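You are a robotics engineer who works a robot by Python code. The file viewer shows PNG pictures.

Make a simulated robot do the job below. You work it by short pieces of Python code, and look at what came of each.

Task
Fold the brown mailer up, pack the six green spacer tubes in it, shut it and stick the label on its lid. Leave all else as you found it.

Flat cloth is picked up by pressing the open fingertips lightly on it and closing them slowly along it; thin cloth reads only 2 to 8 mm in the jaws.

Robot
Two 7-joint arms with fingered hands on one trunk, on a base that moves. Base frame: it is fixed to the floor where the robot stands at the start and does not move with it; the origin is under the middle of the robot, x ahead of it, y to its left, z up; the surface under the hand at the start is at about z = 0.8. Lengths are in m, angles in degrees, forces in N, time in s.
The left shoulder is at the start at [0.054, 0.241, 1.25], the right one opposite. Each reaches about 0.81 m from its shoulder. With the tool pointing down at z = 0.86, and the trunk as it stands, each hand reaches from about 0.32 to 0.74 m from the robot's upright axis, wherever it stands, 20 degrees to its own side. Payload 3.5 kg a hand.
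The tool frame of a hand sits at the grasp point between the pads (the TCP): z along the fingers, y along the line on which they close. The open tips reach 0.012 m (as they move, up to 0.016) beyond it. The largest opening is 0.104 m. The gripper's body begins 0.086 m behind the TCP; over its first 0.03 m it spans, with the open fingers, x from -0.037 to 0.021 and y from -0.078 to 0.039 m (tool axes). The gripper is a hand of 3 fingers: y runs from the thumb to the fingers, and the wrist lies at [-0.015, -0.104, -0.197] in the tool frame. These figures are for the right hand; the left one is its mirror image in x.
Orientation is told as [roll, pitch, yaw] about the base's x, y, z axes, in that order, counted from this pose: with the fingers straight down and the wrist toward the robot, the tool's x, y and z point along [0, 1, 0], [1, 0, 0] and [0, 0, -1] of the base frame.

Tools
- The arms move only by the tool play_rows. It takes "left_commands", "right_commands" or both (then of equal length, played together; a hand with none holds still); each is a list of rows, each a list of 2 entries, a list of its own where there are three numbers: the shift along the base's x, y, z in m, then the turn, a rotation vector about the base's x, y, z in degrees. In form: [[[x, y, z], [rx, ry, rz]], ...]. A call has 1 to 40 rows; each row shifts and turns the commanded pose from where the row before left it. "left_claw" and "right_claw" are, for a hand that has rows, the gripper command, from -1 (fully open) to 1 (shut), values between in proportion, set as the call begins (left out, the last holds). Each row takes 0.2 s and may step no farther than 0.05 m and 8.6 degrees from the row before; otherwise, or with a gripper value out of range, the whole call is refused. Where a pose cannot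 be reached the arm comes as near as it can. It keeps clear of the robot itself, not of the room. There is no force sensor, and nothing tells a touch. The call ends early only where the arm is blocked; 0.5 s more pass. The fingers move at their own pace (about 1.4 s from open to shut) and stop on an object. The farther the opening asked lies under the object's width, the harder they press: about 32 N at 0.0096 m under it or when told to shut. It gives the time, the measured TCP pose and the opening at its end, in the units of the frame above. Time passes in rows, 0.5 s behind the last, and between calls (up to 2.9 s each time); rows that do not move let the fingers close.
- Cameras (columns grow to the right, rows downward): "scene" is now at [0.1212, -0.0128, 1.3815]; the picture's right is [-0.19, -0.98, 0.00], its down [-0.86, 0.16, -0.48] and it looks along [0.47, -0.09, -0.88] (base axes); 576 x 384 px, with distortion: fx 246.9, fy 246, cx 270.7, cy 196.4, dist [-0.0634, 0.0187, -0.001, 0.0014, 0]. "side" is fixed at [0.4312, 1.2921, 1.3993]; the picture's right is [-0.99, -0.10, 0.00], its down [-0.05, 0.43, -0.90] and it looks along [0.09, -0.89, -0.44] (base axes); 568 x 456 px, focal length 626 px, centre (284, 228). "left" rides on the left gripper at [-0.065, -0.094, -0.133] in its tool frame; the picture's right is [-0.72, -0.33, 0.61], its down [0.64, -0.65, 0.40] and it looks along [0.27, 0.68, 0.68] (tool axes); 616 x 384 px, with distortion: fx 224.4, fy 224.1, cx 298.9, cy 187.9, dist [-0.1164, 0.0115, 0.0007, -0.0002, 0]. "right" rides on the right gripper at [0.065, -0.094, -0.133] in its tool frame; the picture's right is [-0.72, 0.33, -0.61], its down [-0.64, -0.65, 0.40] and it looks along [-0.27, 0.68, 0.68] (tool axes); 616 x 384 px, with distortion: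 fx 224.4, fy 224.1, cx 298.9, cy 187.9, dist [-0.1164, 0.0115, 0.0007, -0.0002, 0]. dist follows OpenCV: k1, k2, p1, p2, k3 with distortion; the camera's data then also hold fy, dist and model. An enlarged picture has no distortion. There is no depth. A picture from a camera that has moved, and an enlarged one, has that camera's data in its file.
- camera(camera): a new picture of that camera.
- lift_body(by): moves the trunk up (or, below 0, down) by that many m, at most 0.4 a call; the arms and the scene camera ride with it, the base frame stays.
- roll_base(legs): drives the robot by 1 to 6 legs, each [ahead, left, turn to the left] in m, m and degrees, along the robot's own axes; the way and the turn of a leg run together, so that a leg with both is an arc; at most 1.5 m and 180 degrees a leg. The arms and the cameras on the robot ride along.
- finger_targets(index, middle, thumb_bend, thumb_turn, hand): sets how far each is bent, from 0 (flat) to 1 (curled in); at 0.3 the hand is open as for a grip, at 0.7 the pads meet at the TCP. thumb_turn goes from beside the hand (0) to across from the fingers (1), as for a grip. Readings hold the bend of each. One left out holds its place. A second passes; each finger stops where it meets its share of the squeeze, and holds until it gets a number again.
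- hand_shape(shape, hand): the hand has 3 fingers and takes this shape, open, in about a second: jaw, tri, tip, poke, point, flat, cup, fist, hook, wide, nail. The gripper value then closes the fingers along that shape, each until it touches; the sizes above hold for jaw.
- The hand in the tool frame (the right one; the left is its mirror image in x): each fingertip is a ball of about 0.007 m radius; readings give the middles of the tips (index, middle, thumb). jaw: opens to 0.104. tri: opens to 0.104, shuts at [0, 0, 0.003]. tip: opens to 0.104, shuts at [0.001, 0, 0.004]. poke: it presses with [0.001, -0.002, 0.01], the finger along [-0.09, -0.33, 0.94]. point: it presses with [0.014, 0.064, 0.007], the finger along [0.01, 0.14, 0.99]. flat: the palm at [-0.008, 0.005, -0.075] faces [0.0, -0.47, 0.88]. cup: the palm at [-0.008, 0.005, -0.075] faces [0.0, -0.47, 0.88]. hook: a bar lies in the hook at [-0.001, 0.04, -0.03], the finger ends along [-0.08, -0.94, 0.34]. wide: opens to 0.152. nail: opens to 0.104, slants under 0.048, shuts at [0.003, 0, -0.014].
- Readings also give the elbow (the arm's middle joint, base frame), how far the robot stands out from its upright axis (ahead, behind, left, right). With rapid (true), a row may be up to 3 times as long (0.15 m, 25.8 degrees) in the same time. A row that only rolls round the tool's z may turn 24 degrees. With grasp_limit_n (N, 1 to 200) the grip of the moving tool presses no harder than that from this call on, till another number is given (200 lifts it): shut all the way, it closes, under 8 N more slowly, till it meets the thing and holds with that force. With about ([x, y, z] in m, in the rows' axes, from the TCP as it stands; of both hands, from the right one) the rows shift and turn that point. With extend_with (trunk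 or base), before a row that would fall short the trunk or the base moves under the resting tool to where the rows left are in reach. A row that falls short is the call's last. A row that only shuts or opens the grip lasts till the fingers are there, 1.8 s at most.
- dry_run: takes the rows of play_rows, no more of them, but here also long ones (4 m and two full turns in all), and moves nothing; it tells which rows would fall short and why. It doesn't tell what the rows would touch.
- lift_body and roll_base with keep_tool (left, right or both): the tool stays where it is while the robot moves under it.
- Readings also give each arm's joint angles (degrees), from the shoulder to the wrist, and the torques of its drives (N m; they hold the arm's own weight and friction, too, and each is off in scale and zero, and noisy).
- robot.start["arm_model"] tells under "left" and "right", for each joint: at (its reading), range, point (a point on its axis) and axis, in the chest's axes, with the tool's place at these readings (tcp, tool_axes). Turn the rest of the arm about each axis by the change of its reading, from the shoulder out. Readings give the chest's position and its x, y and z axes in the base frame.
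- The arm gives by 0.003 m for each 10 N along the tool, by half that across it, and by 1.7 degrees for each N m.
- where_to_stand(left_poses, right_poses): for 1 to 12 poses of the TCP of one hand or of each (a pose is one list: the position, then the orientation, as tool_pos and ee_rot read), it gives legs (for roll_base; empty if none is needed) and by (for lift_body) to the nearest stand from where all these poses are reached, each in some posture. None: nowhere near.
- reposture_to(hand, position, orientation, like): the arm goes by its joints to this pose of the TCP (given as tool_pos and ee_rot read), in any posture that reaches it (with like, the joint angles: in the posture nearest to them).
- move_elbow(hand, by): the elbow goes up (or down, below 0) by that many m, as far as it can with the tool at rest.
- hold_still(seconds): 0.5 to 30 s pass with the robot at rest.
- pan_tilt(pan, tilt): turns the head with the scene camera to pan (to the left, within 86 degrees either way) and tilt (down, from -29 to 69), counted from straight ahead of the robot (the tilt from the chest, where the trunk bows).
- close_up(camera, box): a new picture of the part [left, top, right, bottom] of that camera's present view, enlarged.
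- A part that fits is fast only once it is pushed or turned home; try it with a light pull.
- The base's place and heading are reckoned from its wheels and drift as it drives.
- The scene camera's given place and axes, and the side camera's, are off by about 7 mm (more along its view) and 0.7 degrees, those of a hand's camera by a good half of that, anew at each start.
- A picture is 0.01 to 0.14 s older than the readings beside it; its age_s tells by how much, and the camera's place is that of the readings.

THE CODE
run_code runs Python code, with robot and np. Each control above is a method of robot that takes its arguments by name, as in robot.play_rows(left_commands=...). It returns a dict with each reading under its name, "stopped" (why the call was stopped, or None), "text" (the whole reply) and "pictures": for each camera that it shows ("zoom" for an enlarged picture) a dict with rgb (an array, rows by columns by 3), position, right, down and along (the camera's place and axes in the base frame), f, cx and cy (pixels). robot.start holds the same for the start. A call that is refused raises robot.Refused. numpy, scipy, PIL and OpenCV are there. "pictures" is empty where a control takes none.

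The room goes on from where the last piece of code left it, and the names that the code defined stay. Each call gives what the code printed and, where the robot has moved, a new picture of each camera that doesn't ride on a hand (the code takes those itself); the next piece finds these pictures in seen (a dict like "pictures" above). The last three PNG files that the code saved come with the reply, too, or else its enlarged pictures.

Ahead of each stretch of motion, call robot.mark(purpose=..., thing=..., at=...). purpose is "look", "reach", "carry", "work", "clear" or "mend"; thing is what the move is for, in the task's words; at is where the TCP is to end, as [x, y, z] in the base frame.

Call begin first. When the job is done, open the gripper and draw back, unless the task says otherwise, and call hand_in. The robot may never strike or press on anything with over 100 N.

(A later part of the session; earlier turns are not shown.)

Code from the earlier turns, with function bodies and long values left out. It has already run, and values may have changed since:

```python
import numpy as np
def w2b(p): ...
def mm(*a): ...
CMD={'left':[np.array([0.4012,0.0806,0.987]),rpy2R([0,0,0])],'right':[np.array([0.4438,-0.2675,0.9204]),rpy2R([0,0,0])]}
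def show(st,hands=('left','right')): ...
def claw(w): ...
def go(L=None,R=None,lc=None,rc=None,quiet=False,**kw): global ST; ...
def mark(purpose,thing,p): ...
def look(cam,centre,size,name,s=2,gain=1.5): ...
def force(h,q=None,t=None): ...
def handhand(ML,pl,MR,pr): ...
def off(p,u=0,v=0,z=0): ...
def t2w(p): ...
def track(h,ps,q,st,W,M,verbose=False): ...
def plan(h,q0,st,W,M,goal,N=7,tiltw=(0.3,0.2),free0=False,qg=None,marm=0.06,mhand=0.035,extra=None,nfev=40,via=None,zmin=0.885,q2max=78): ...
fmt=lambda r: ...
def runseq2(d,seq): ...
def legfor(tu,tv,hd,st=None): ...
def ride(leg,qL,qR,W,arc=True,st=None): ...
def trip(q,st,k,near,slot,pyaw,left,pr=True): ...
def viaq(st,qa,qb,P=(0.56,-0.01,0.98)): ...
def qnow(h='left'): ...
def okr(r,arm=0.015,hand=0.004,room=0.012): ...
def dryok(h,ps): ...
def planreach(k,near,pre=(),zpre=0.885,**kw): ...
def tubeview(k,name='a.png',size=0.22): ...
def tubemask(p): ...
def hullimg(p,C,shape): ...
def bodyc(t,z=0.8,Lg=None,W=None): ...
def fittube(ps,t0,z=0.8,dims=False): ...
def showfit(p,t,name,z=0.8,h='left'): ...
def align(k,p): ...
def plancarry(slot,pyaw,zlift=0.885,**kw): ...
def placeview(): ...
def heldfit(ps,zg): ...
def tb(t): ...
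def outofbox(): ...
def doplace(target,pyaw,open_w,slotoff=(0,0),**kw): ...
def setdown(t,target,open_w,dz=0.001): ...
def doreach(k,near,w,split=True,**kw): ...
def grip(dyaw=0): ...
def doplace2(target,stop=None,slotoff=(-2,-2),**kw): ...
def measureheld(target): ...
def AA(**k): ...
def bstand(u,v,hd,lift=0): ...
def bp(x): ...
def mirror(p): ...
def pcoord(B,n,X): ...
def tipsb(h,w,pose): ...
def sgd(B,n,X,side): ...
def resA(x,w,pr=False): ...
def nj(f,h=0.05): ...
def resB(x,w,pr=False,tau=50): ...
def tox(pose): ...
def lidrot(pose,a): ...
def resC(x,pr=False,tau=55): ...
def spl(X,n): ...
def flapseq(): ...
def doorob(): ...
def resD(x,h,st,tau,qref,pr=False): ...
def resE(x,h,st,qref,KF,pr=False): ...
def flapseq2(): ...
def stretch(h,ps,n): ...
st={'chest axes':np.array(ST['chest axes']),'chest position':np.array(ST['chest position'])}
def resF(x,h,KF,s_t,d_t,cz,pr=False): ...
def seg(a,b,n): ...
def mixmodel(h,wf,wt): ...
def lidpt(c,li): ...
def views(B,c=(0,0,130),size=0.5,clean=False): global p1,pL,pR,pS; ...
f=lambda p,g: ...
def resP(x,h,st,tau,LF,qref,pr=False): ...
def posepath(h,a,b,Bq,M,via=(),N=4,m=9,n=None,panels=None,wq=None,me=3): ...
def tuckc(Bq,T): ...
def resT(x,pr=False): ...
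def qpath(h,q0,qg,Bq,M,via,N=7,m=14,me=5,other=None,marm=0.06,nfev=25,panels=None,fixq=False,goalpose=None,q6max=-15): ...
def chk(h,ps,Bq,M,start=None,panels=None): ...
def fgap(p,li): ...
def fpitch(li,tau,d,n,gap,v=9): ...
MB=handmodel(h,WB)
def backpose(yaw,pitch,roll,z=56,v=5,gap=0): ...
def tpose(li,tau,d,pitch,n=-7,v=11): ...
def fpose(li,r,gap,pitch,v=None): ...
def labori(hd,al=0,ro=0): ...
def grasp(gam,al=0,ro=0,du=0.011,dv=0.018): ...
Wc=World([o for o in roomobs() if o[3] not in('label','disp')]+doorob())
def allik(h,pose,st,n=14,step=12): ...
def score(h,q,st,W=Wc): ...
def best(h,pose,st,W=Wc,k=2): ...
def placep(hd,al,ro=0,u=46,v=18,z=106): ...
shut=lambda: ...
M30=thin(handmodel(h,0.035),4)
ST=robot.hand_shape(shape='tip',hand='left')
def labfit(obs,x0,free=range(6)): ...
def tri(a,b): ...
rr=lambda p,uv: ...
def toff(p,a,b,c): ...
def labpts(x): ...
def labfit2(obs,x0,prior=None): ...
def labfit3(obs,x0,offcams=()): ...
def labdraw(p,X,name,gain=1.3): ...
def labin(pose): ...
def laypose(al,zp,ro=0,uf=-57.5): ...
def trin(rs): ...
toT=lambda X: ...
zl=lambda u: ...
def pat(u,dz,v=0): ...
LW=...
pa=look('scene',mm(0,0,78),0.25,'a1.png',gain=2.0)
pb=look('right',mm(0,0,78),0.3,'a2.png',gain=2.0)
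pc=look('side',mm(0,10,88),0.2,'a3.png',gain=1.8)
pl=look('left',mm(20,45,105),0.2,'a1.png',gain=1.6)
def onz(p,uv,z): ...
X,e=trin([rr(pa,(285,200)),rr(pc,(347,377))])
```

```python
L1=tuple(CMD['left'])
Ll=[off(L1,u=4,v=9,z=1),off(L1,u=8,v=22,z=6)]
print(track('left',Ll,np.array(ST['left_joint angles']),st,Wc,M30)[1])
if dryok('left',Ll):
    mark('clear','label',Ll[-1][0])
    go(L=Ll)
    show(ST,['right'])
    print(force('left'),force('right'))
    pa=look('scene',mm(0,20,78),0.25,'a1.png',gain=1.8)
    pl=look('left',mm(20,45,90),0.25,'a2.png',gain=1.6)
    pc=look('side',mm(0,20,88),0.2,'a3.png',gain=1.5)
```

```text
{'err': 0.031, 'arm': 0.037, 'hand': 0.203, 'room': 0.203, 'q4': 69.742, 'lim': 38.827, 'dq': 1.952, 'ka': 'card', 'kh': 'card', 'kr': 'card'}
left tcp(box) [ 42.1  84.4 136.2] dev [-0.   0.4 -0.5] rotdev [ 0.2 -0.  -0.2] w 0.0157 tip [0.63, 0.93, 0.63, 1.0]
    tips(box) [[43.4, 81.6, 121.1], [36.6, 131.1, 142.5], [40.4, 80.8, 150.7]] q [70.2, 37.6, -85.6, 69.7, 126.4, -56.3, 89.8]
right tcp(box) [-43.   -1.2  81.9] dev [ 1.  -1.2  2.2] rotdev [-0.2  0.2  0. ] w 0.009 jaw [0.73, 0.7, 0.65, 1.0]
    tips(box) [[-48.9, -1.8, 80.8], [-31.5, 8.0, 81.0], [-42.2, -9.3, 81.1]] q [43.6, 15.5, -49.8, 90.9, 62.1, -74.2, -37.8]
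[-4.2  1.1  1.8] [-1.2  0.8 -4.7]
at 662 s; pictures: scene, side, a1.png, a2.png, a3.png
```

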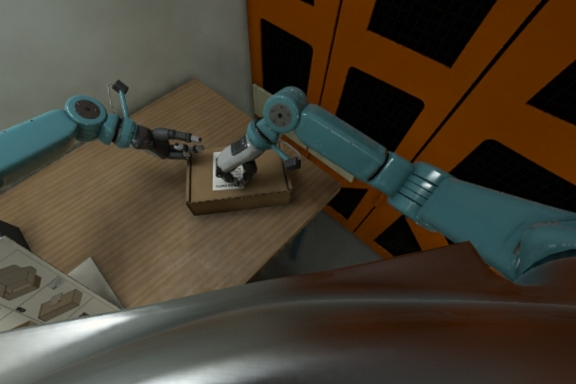

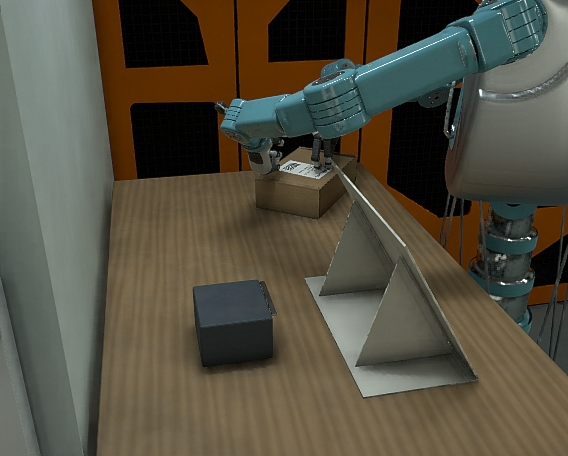

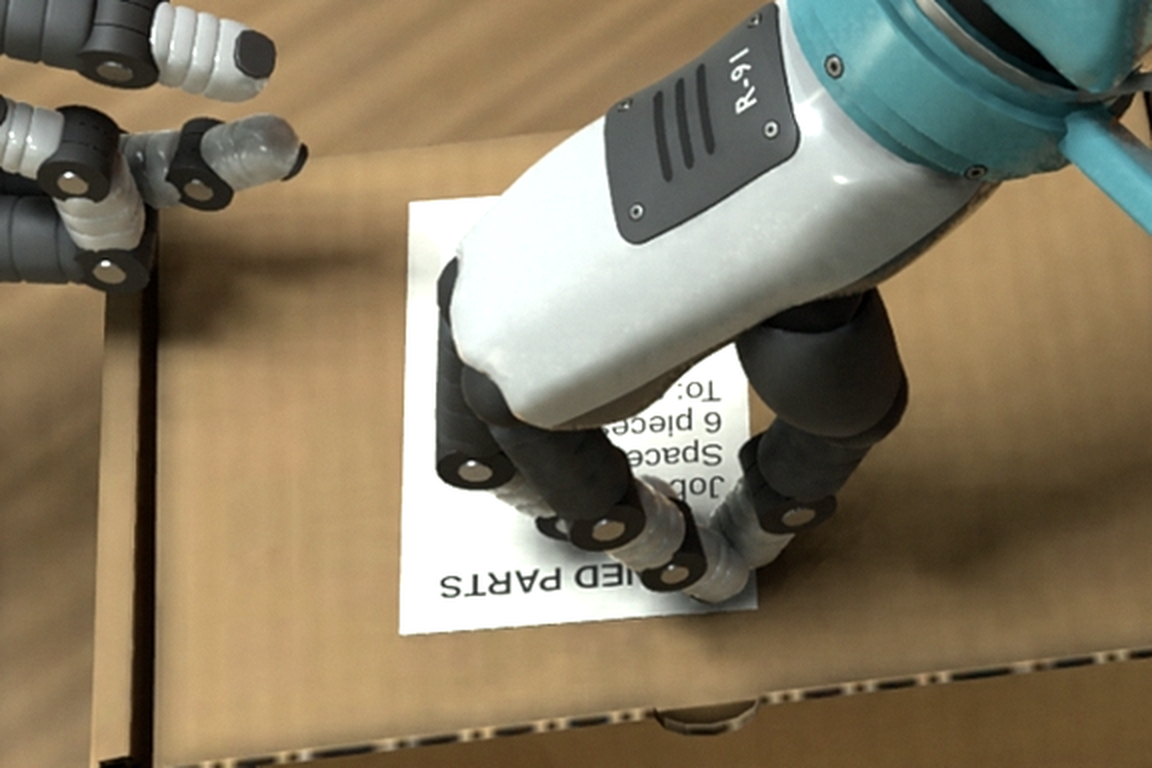

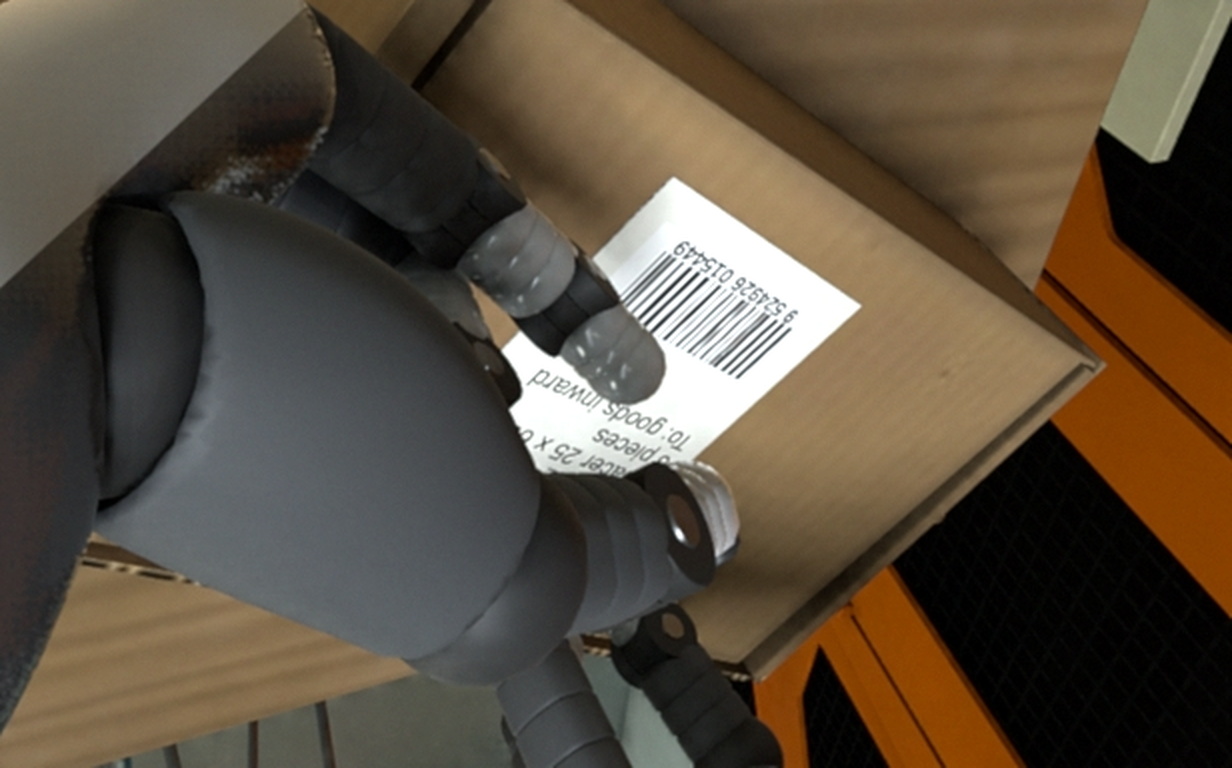

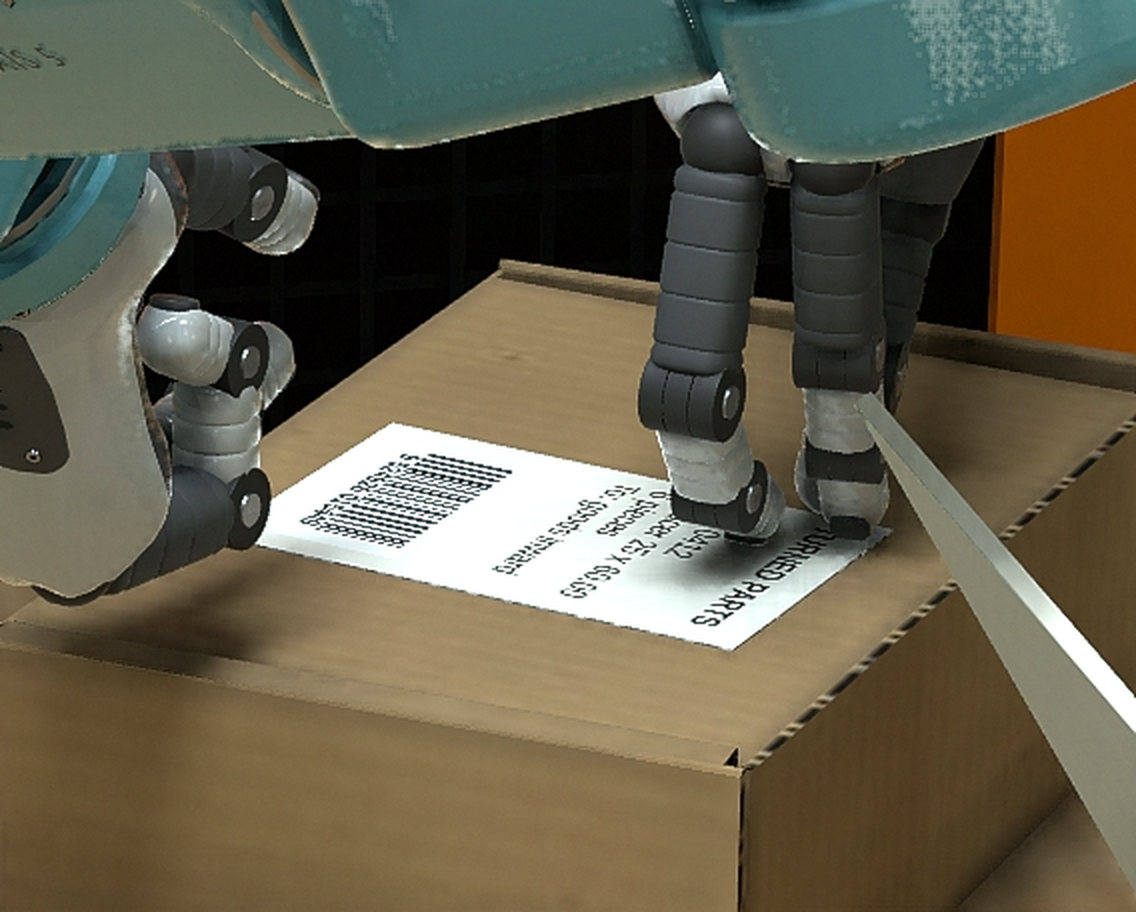

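```python
C={}
for n,rs in [('farL',[rr(pa,(400,635)),rr(pc,(731,650))]),('farR',[rr(pa,(758,608)),rr(pc,(892,531))]),('nearL',[rr(pa,(409,202)),rr(pl,(673,177))]),('nearR',[rr(pc,(394,423)),rr(pl,(861,307))])]:
    X,e=trin(rs); C[n]=X; print(n,X.round(1),e,round(X[2]-zl(X[0]),1))
for n,p,uv,z in [('farL',pa,(400,635),72.5),('farR',pa,(758,608),72.5),('nearL',pa,(409,202),75.5),('nearR',pc,(394,423),75.5),('farL',pc,(731,650),72.5),('nearL',pl,(673,177),75.5),('nearR',pl,(861,307),75.5)]:
    print(n,onz(p,uv,z))
pcard=look('scene',t2w(np.array([0.47,0.25,0.93])),0.45,'a1.png',gain=2.0)
```

```text
farL [-52.1  63.8  72. ] [0.5, 0.5] 0.0
farR [-55.5 -12.   71.5] [0.5, 0.5] -0.4
nearL [60.8 58.4 76.8] [0.0, 0.0] 1.8
nearR [ 57.2 -18.5  75.2] [0.7, 0.7] 0.3
farL [-51.8  63.8  72.5]
farR [-55.5 -12.   72.5]
nearL [61.9 58.6 75.5]
nearR [ 56.6 -16.   75.5]
farL [-53.2  65.6  72.5]
nearL [60.4 57.2 75.5]
nearR [ 56.8 -19.3  75.5]
at 662 s; pictures: a1.png
```

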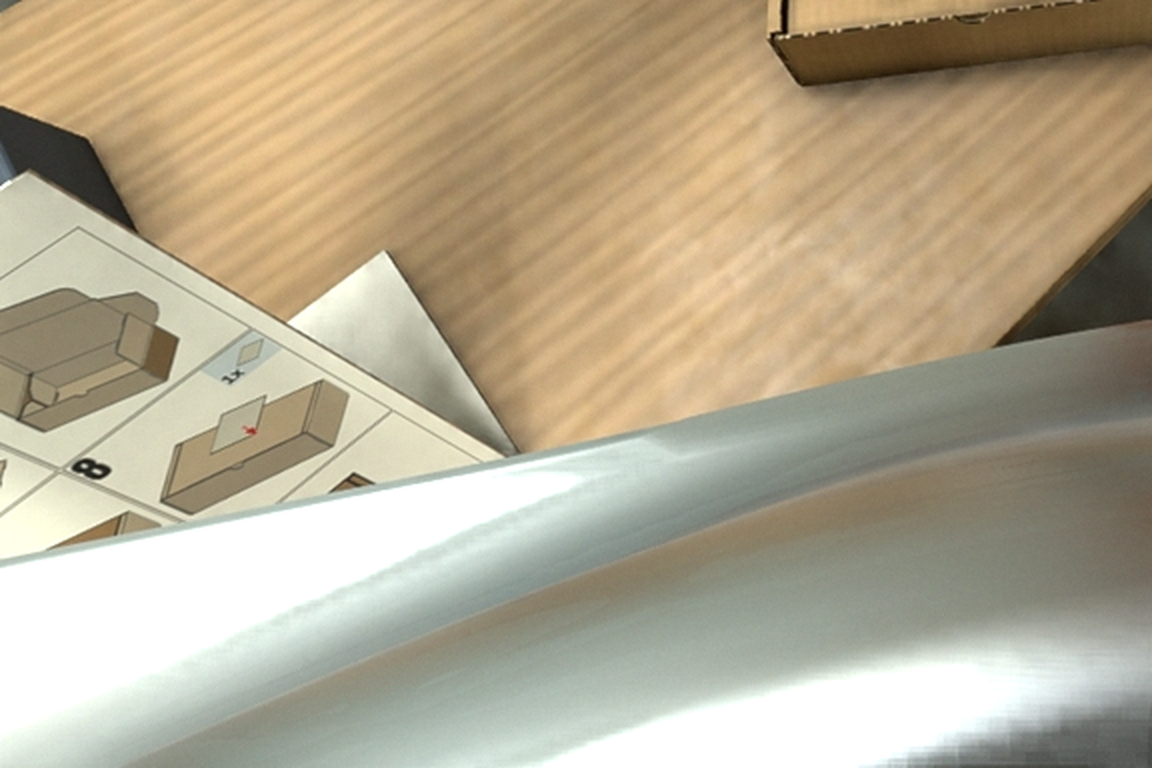

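```python
vc=lambda u: 23-0.049*(u-2.6)
def pats(us,u0,v0,dz=-4.5):
    ps=[]; cu,cv=u0,v0
    for u in us:
        v=vc(u)
        ps+=[pat(cu+0.05*(u-cu),8,cv+0.05*(v-cv)),pat(cu+0.8*(u-cu),9,cv+0.8*(v-cv)),pat(u,4,v),pat(u,dz,v),pat(u,dz,v)]
        cu,cv=u,v
    return ps
Rr=pats([-46,-14,18,48],-44,0)
L2=tuple(CMD['left'])
Ll=[off(L2,u=2,v=8,z=18),off(L2,u=6,v=21,z=50),off(L2,u=9,v=34,z=86),off(L2,u=11,v=45,z=116),off(L2,u=12,v=51,z=132)]
Ll=Ll+[Ll[-1]]*(len(Rr)-len(Ll))
print(track('left',Ll[:5],np.array(ST['left_joint angles']),st,Wc,M30)[1])
print(track('right',Rr,np.array(ST['right_joint angles']),st,Wc,MB)[1])
print(dryok('left',Ll),dryok('right',Rr))
```

```text
{'err': 0.096, 'arm': 0.055, 'hand': 0.202, 'room': 0.202, 'q4': 71.23, 'lim': 34.54, 'dq': 3.613, 'ka': 'card', 'kh': 'card', 'kr': 'card'}
{'err': 0.097, 'arm': 0.271, 'hand': 0.296, 'room': 0.296, 'q4': 58.964, 'lim': 26.817, 'dq': 7.955, 'ka': 'door', 'kh': 'door', 'kr': 'door'}
True True
at 662 s; pictures: scene, side
```

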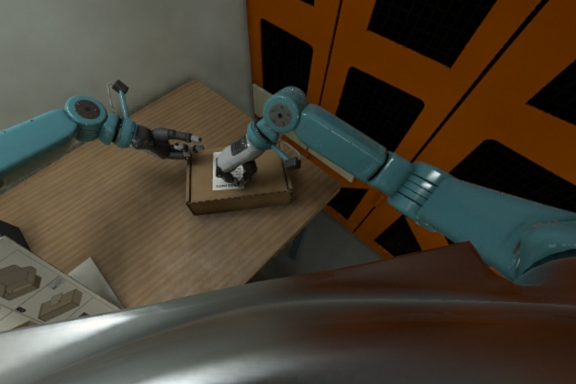

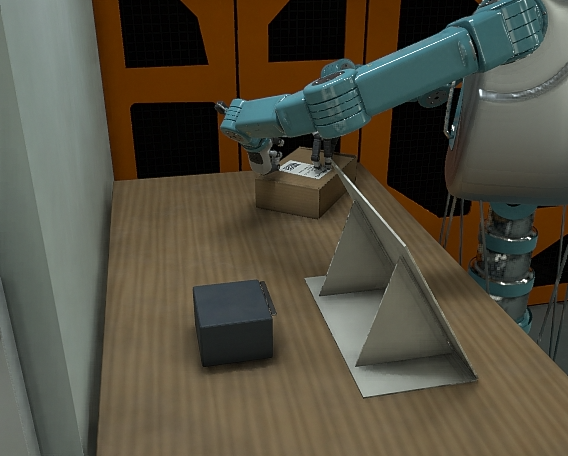

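```python
print([handhand(M30,a,MB,b) for a,b in zip(Ll,Rr)])
mark('work','label',Rr[-1][0])
go(L=Ll,R=Rr,lc=-1)
print(force('left'),force('right'))
pa=look('scene',mm(0,20,78),0.25,'a1.png',gain=1.8)
pb=look('right',mm(0,20,75),0.25,'a2.png',gain=1.6)
pc=look('side',mm(0,20,88),0.2,'a3.png',gain=1.5)
```

```text
[64.0, 69.7, 82.0, 103.4, 115.8, 108.6, 96.2, 96.3, 101.1, 101.1, 93.6, 86.7, 88.7, 93.8, 93.8, 86.3, 85.2, 88.1, 93.5, 93.5]
left tcp(box) [ 58.7 136.  268.5] dev [ 4.6  1.  -0.2] rotdev [ 0.1 -0.1 -0.1] w 0.0958 tip [0.31, 0.93, 0.34, 0.98]
    tips(box) [[64.3, 136.7, 211.1], [53.1, 182.7, 274.8], [52.3, 129.4, 326.9]] q [82.7, 45.0, -81.5, 73.1, 128.7, -69.9, 97.4]
right tcp(box) [48.8 20.  87.4] dev [ 0.8 -0.8  6.2] rotdev [-0.  -0.1  0.1] w 0.0046 jaw [0.68, 0.69, 0.68, 1.0]
    tips(box) [[42.3, 29.4, 83.5], [60.8, 28.9, 83.9], [47.9, 10.2, 84.8]] q [56.5, 3.5, -47.4, 58.5, 67.4, -72.0, -54.2]
[-3.4 -1.2 -1. ] [ -0.9   0.4 -12.5]
at 673 s; pictures: scene, side, a1.png, a2.png, a3.png
```

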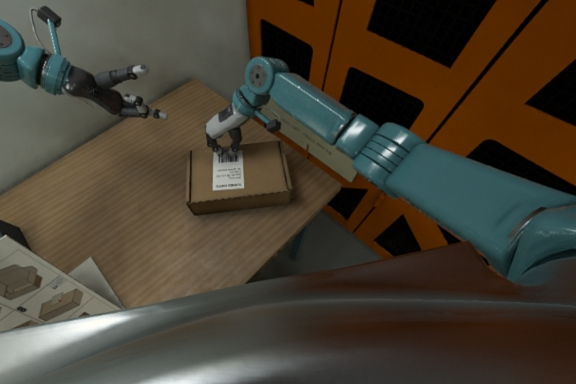

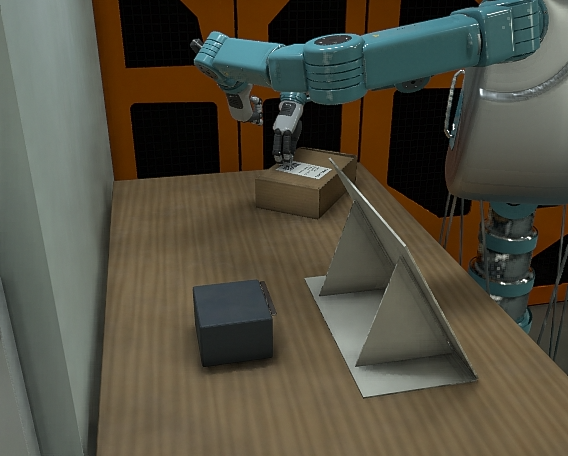

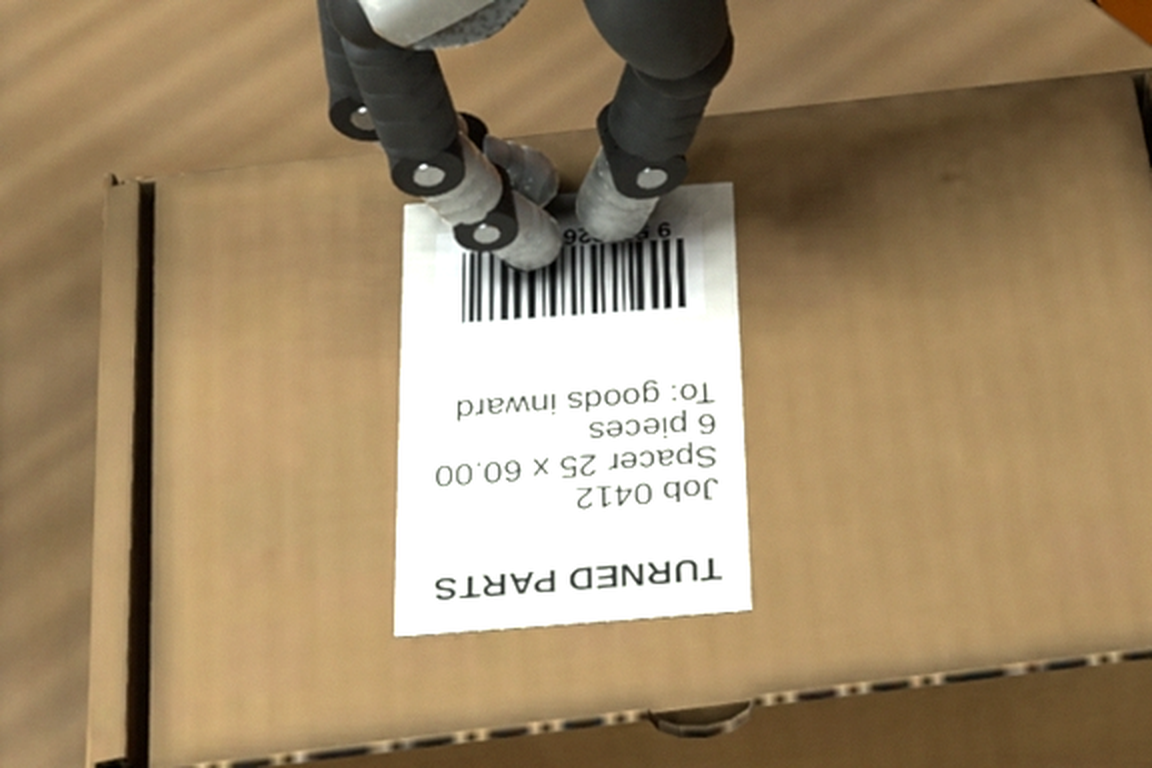

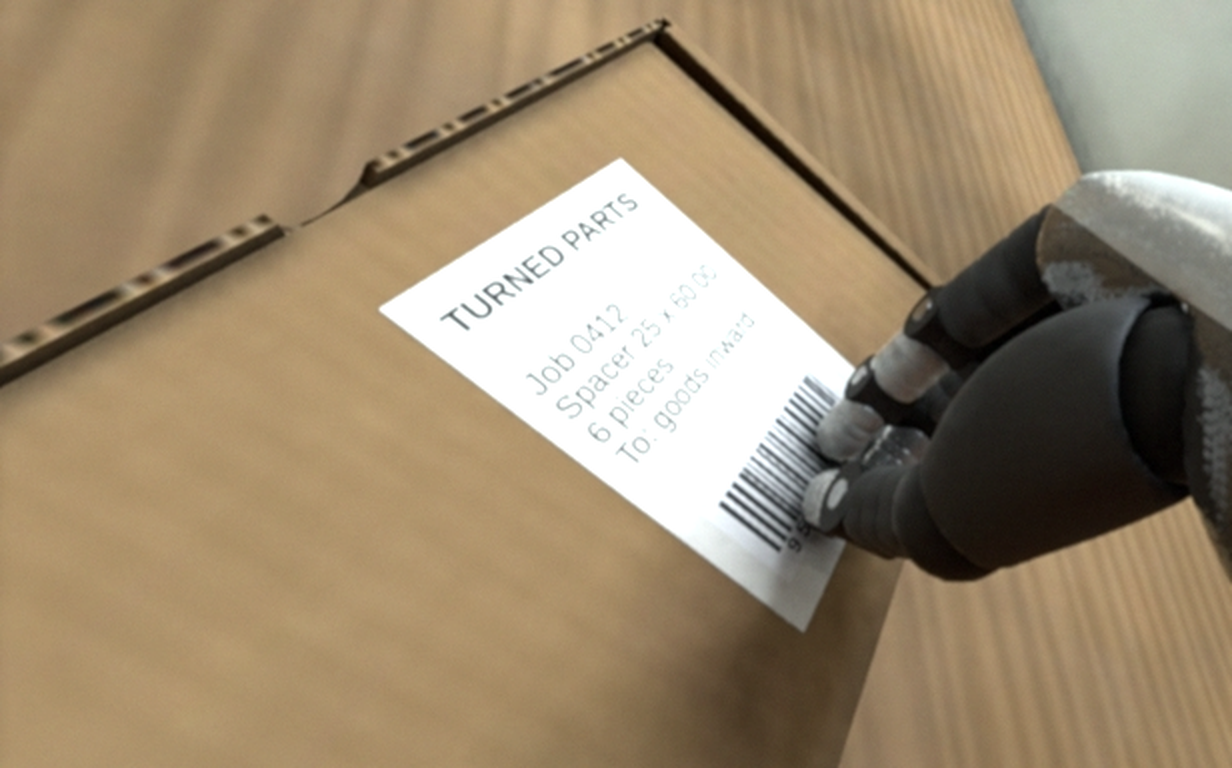

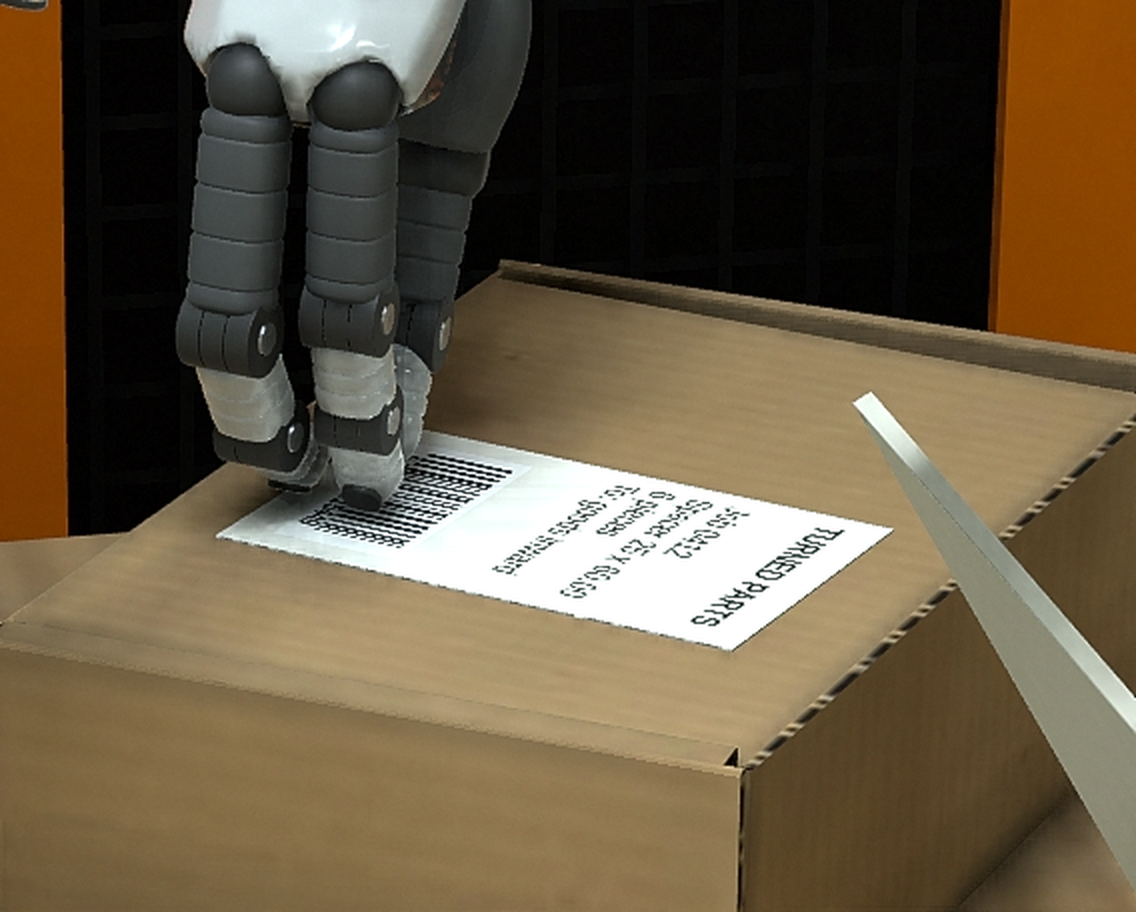

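```python
Rr=pats([44,14,-16,-44],48,vc(48),dz=-4.5)
if dryok('right',Rr):
    mark('work','label',Rr[-1][0])
    go(R=Rr,rc=claw(0.042))
    print(force('left'),force('right'))
    pa=look('scene',mm(0,20,78),0.25,'a1.png',gain=1.5)
    pl=look('left',mm(0,20,75),0.3,'a2.png',gain=1.4)
    pc=look('side',mm(0,20,88),0.2,'a3.png',gain=1.5)
```

```text
right tcp(box) [-44.8  26.8  83.8] dev [-0.8  1.6  5.1] rotdev [-0.3 -0.1 -0. ] w 0.0434 jaw [0.54, 0.54, 0.52, 1.0]
    tips(box) [[-50.9, 54.8, 79.8], [-33.3, 55.0, 80.3], [-44.0, -2.4, 81.3]] q [44.6, 11.2, -50.9, 88.0, 59.5, -73.9, -36.5]
[-2.8 -1.2 -0.8] [ -0.8   0.9 -13.2]
at 684 s; pictures: scene, side, a1.png, a2.png, a3.png
```

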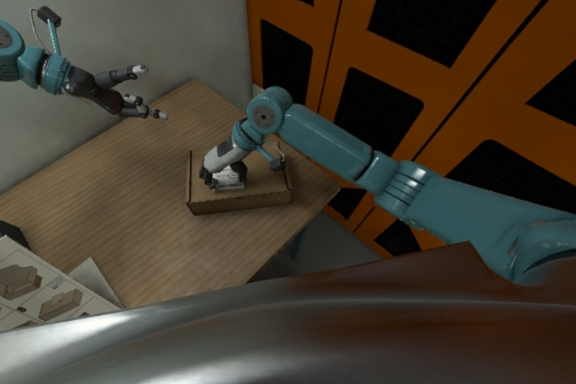

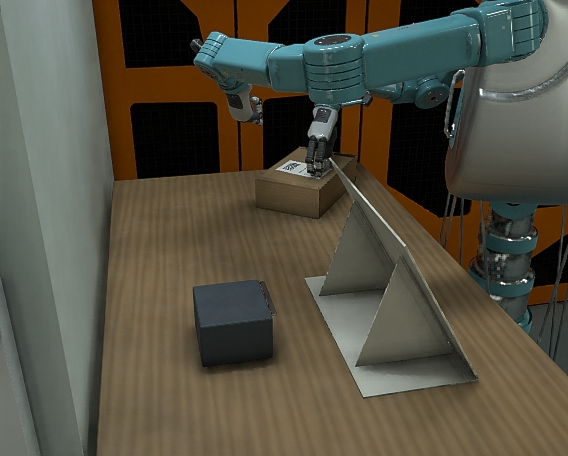

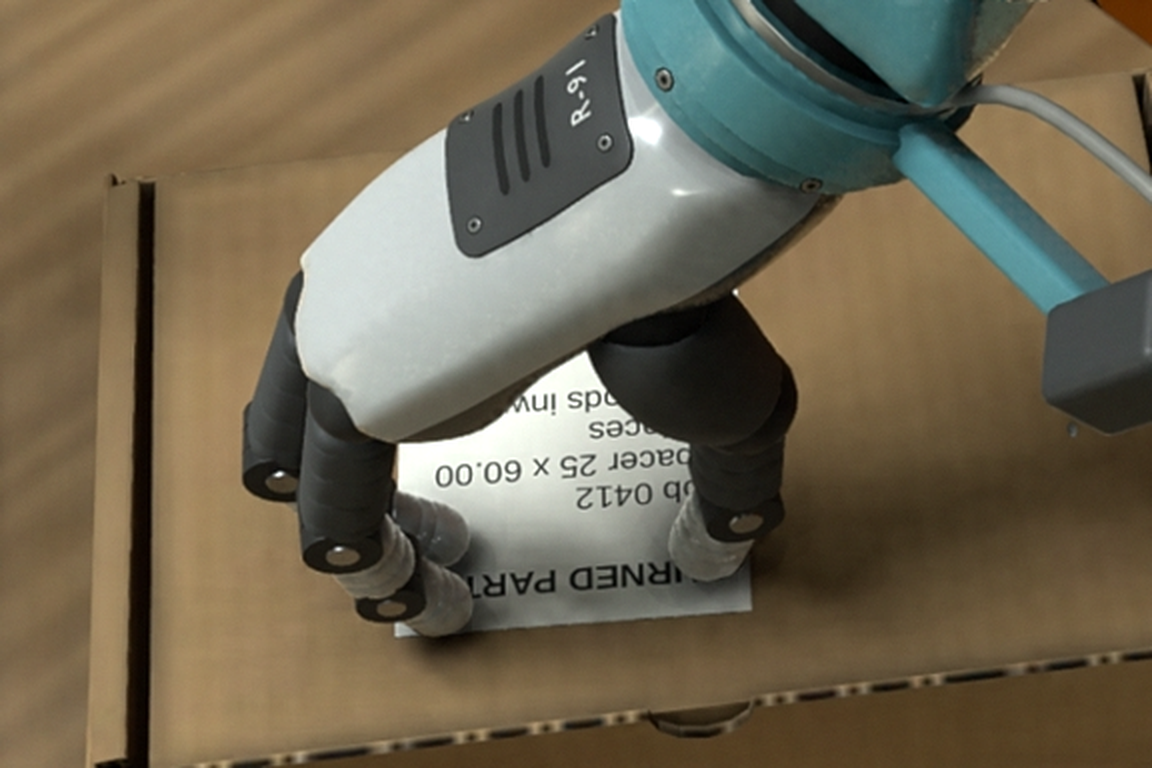

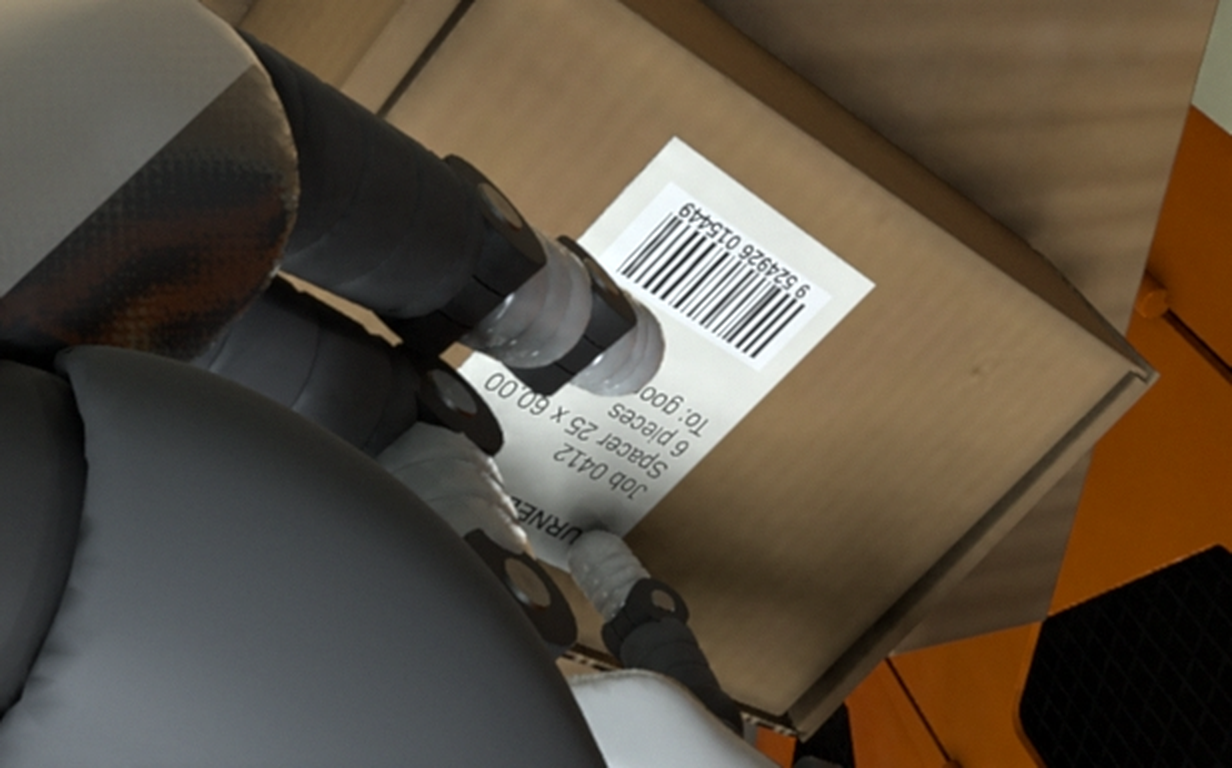

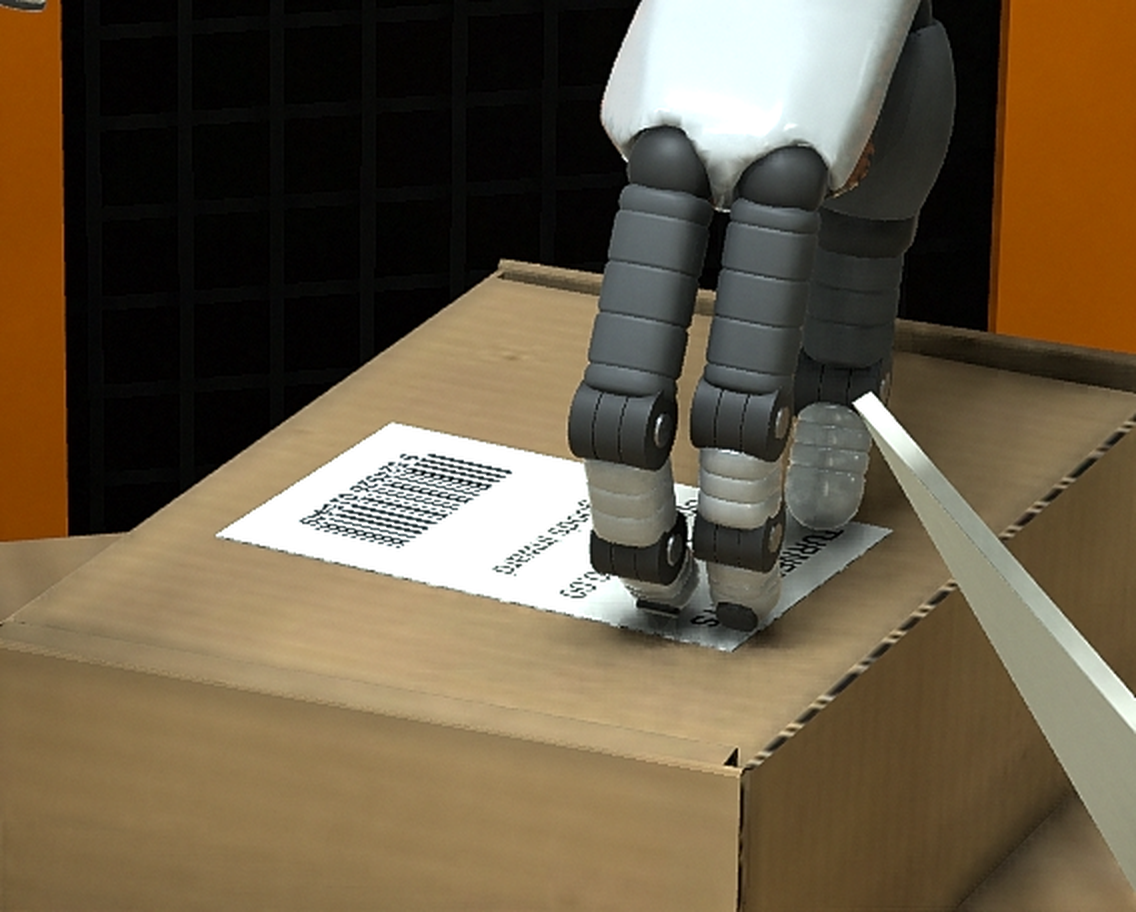

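```python
pc0,pa0=pc,pa
Rr=[pat(-44,-0.6,vc(-44)),pat(-39,-0.6,vc(-39)),pat(-33,-0.6,vc(-33))]
if dryok('right',Rr):
    mark('work','label',Rr[-1][0])
    go(R=Rr)
    print(force('right'))
    pa=look('scene',mm(0,20,78),0.25,'a1.png',gain=1.5)
    pc=look('side',mm(0,20,88),0.2,'a3.png',gain=1.5)
```

```text
right tcp(box) [-36.3  25.7  83.9] dev [-3.3  0.9  1. ] rotdev [-0.2  0.3 -0.1] w 0.0414 jaw [0.54, 0.54, 0.55, 0.99]
    tips(box) [[-42.4, 53.6, 80.0], [-24.8, 53.8, 80.3], [-38.6, -2.2, 80.6]] q [45.6, 10.6, -50.5, 85.8, 60.4, -73.9, -37.6]
[ 0.7 -1.7 -7.5]
at 690 s; pictures: scene, side, a1.png, a3.png
```

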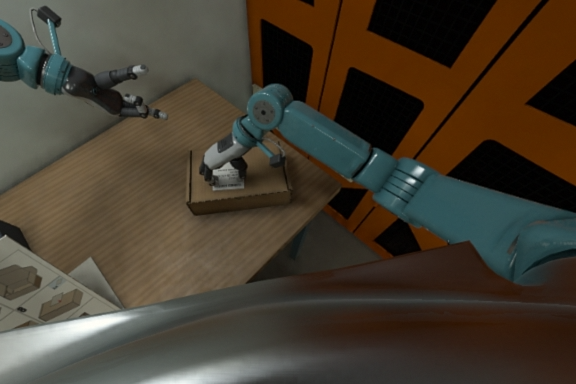

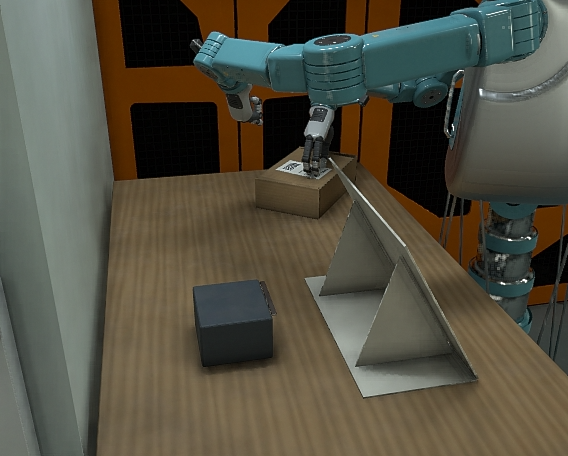

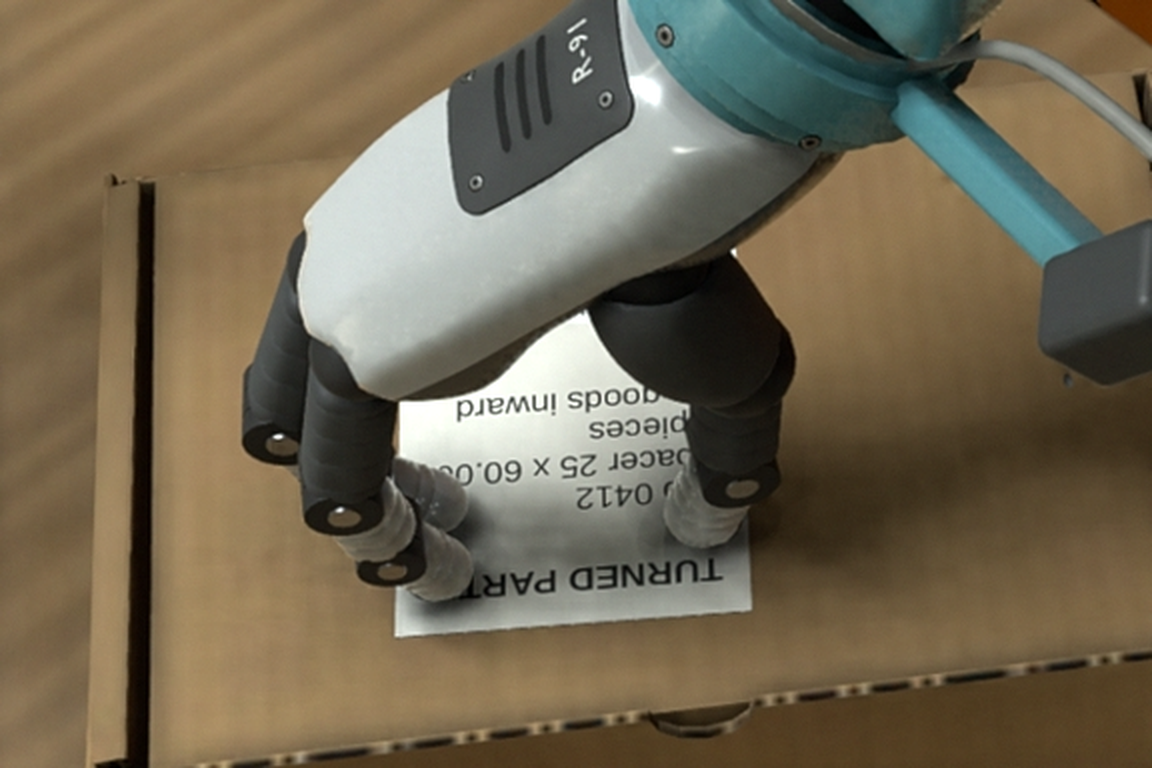

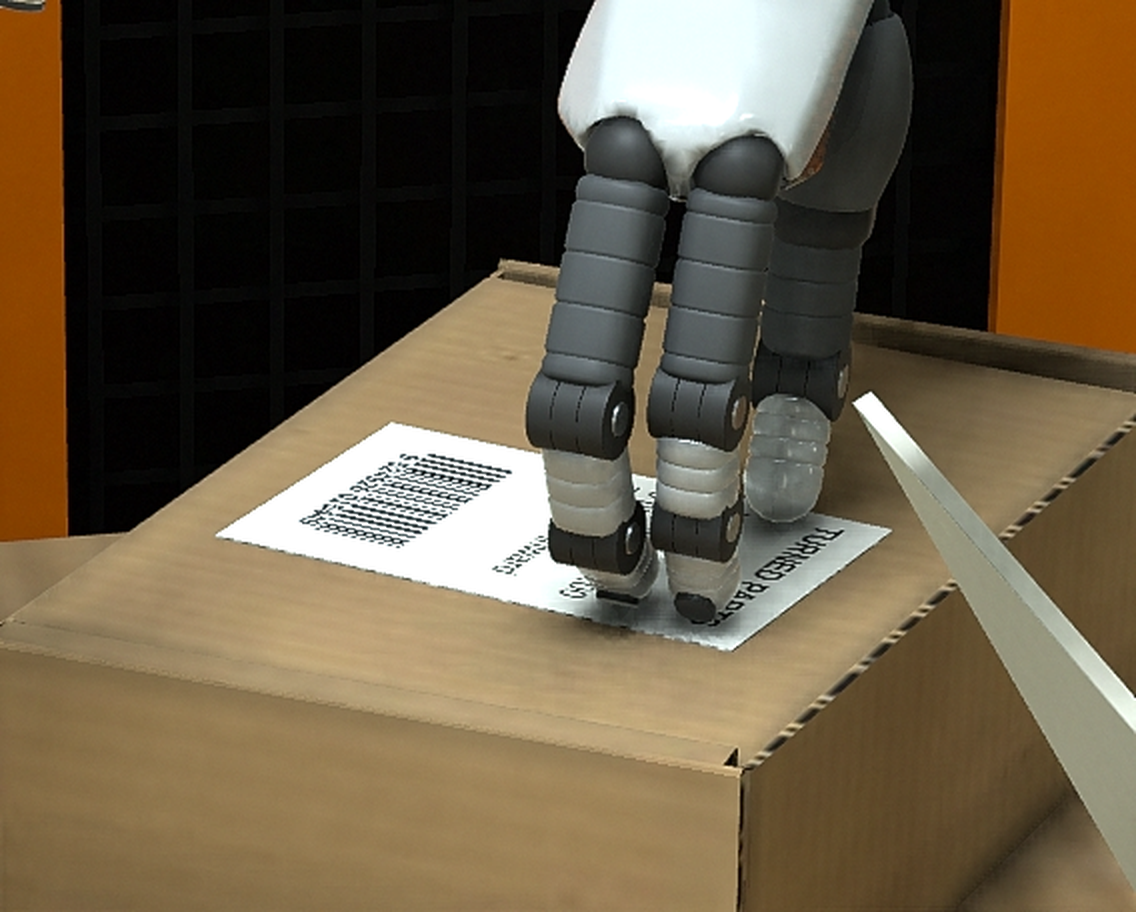

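```python
R0=tuple(CMD['right'])
Rr=[off(R0,z=18),off(R0,u=-3,v=-6,z=52),off(R0,u=-10,v=-20,z=92),off(R0,u=-18,v=-38,z=128),off(R0,u=-23,v=-50,z=150)]
print(track('right',Rr,np.array(ST['right_joint angles']),st,Wc,MB)[1])
if dryok('right',Rr):
    mark('clear','label',Rr[-1][0])
    go(R=Rr,rc=-1)
    pa=look('scene',mm(0,0,60),0.34,'a1.png',gain=1.7)
    pb=look('right',mm(0,0,60),0.4,'a2.png',gain=1.5)
    pc=look('side',mm(0,0,50),0.3,'a3.png',gain=1.5)
```

```text
{'err': 0.064, 'arm': 0.238, 'hand': 0.313, 'room': 0.313, 'q4': 87.85, 'lim': 23.119, 'dq': 6.159, 'ka': 'door', 'kh': 'card', 'kr': 'card'}
right tcp(box) [-53.  -25.5 233.8] dev [ 3.  -0.3  0.9] rotdev [-0.  0.  0.] w 0.0993 jaw [0.3, 0.3, 0.33, 0.97]
    tips(box) [[-59.4, 33.3, 232.0], [-42.5, 32.7, 230.5], [-52.4, -84.0, 230.8]] q [54.9, 17.9, -41.4, 106.0, 71.5, -91.7, -22.6]
at 698 s; pictures: scene, side, a1.png, a2.png, a3.png
```

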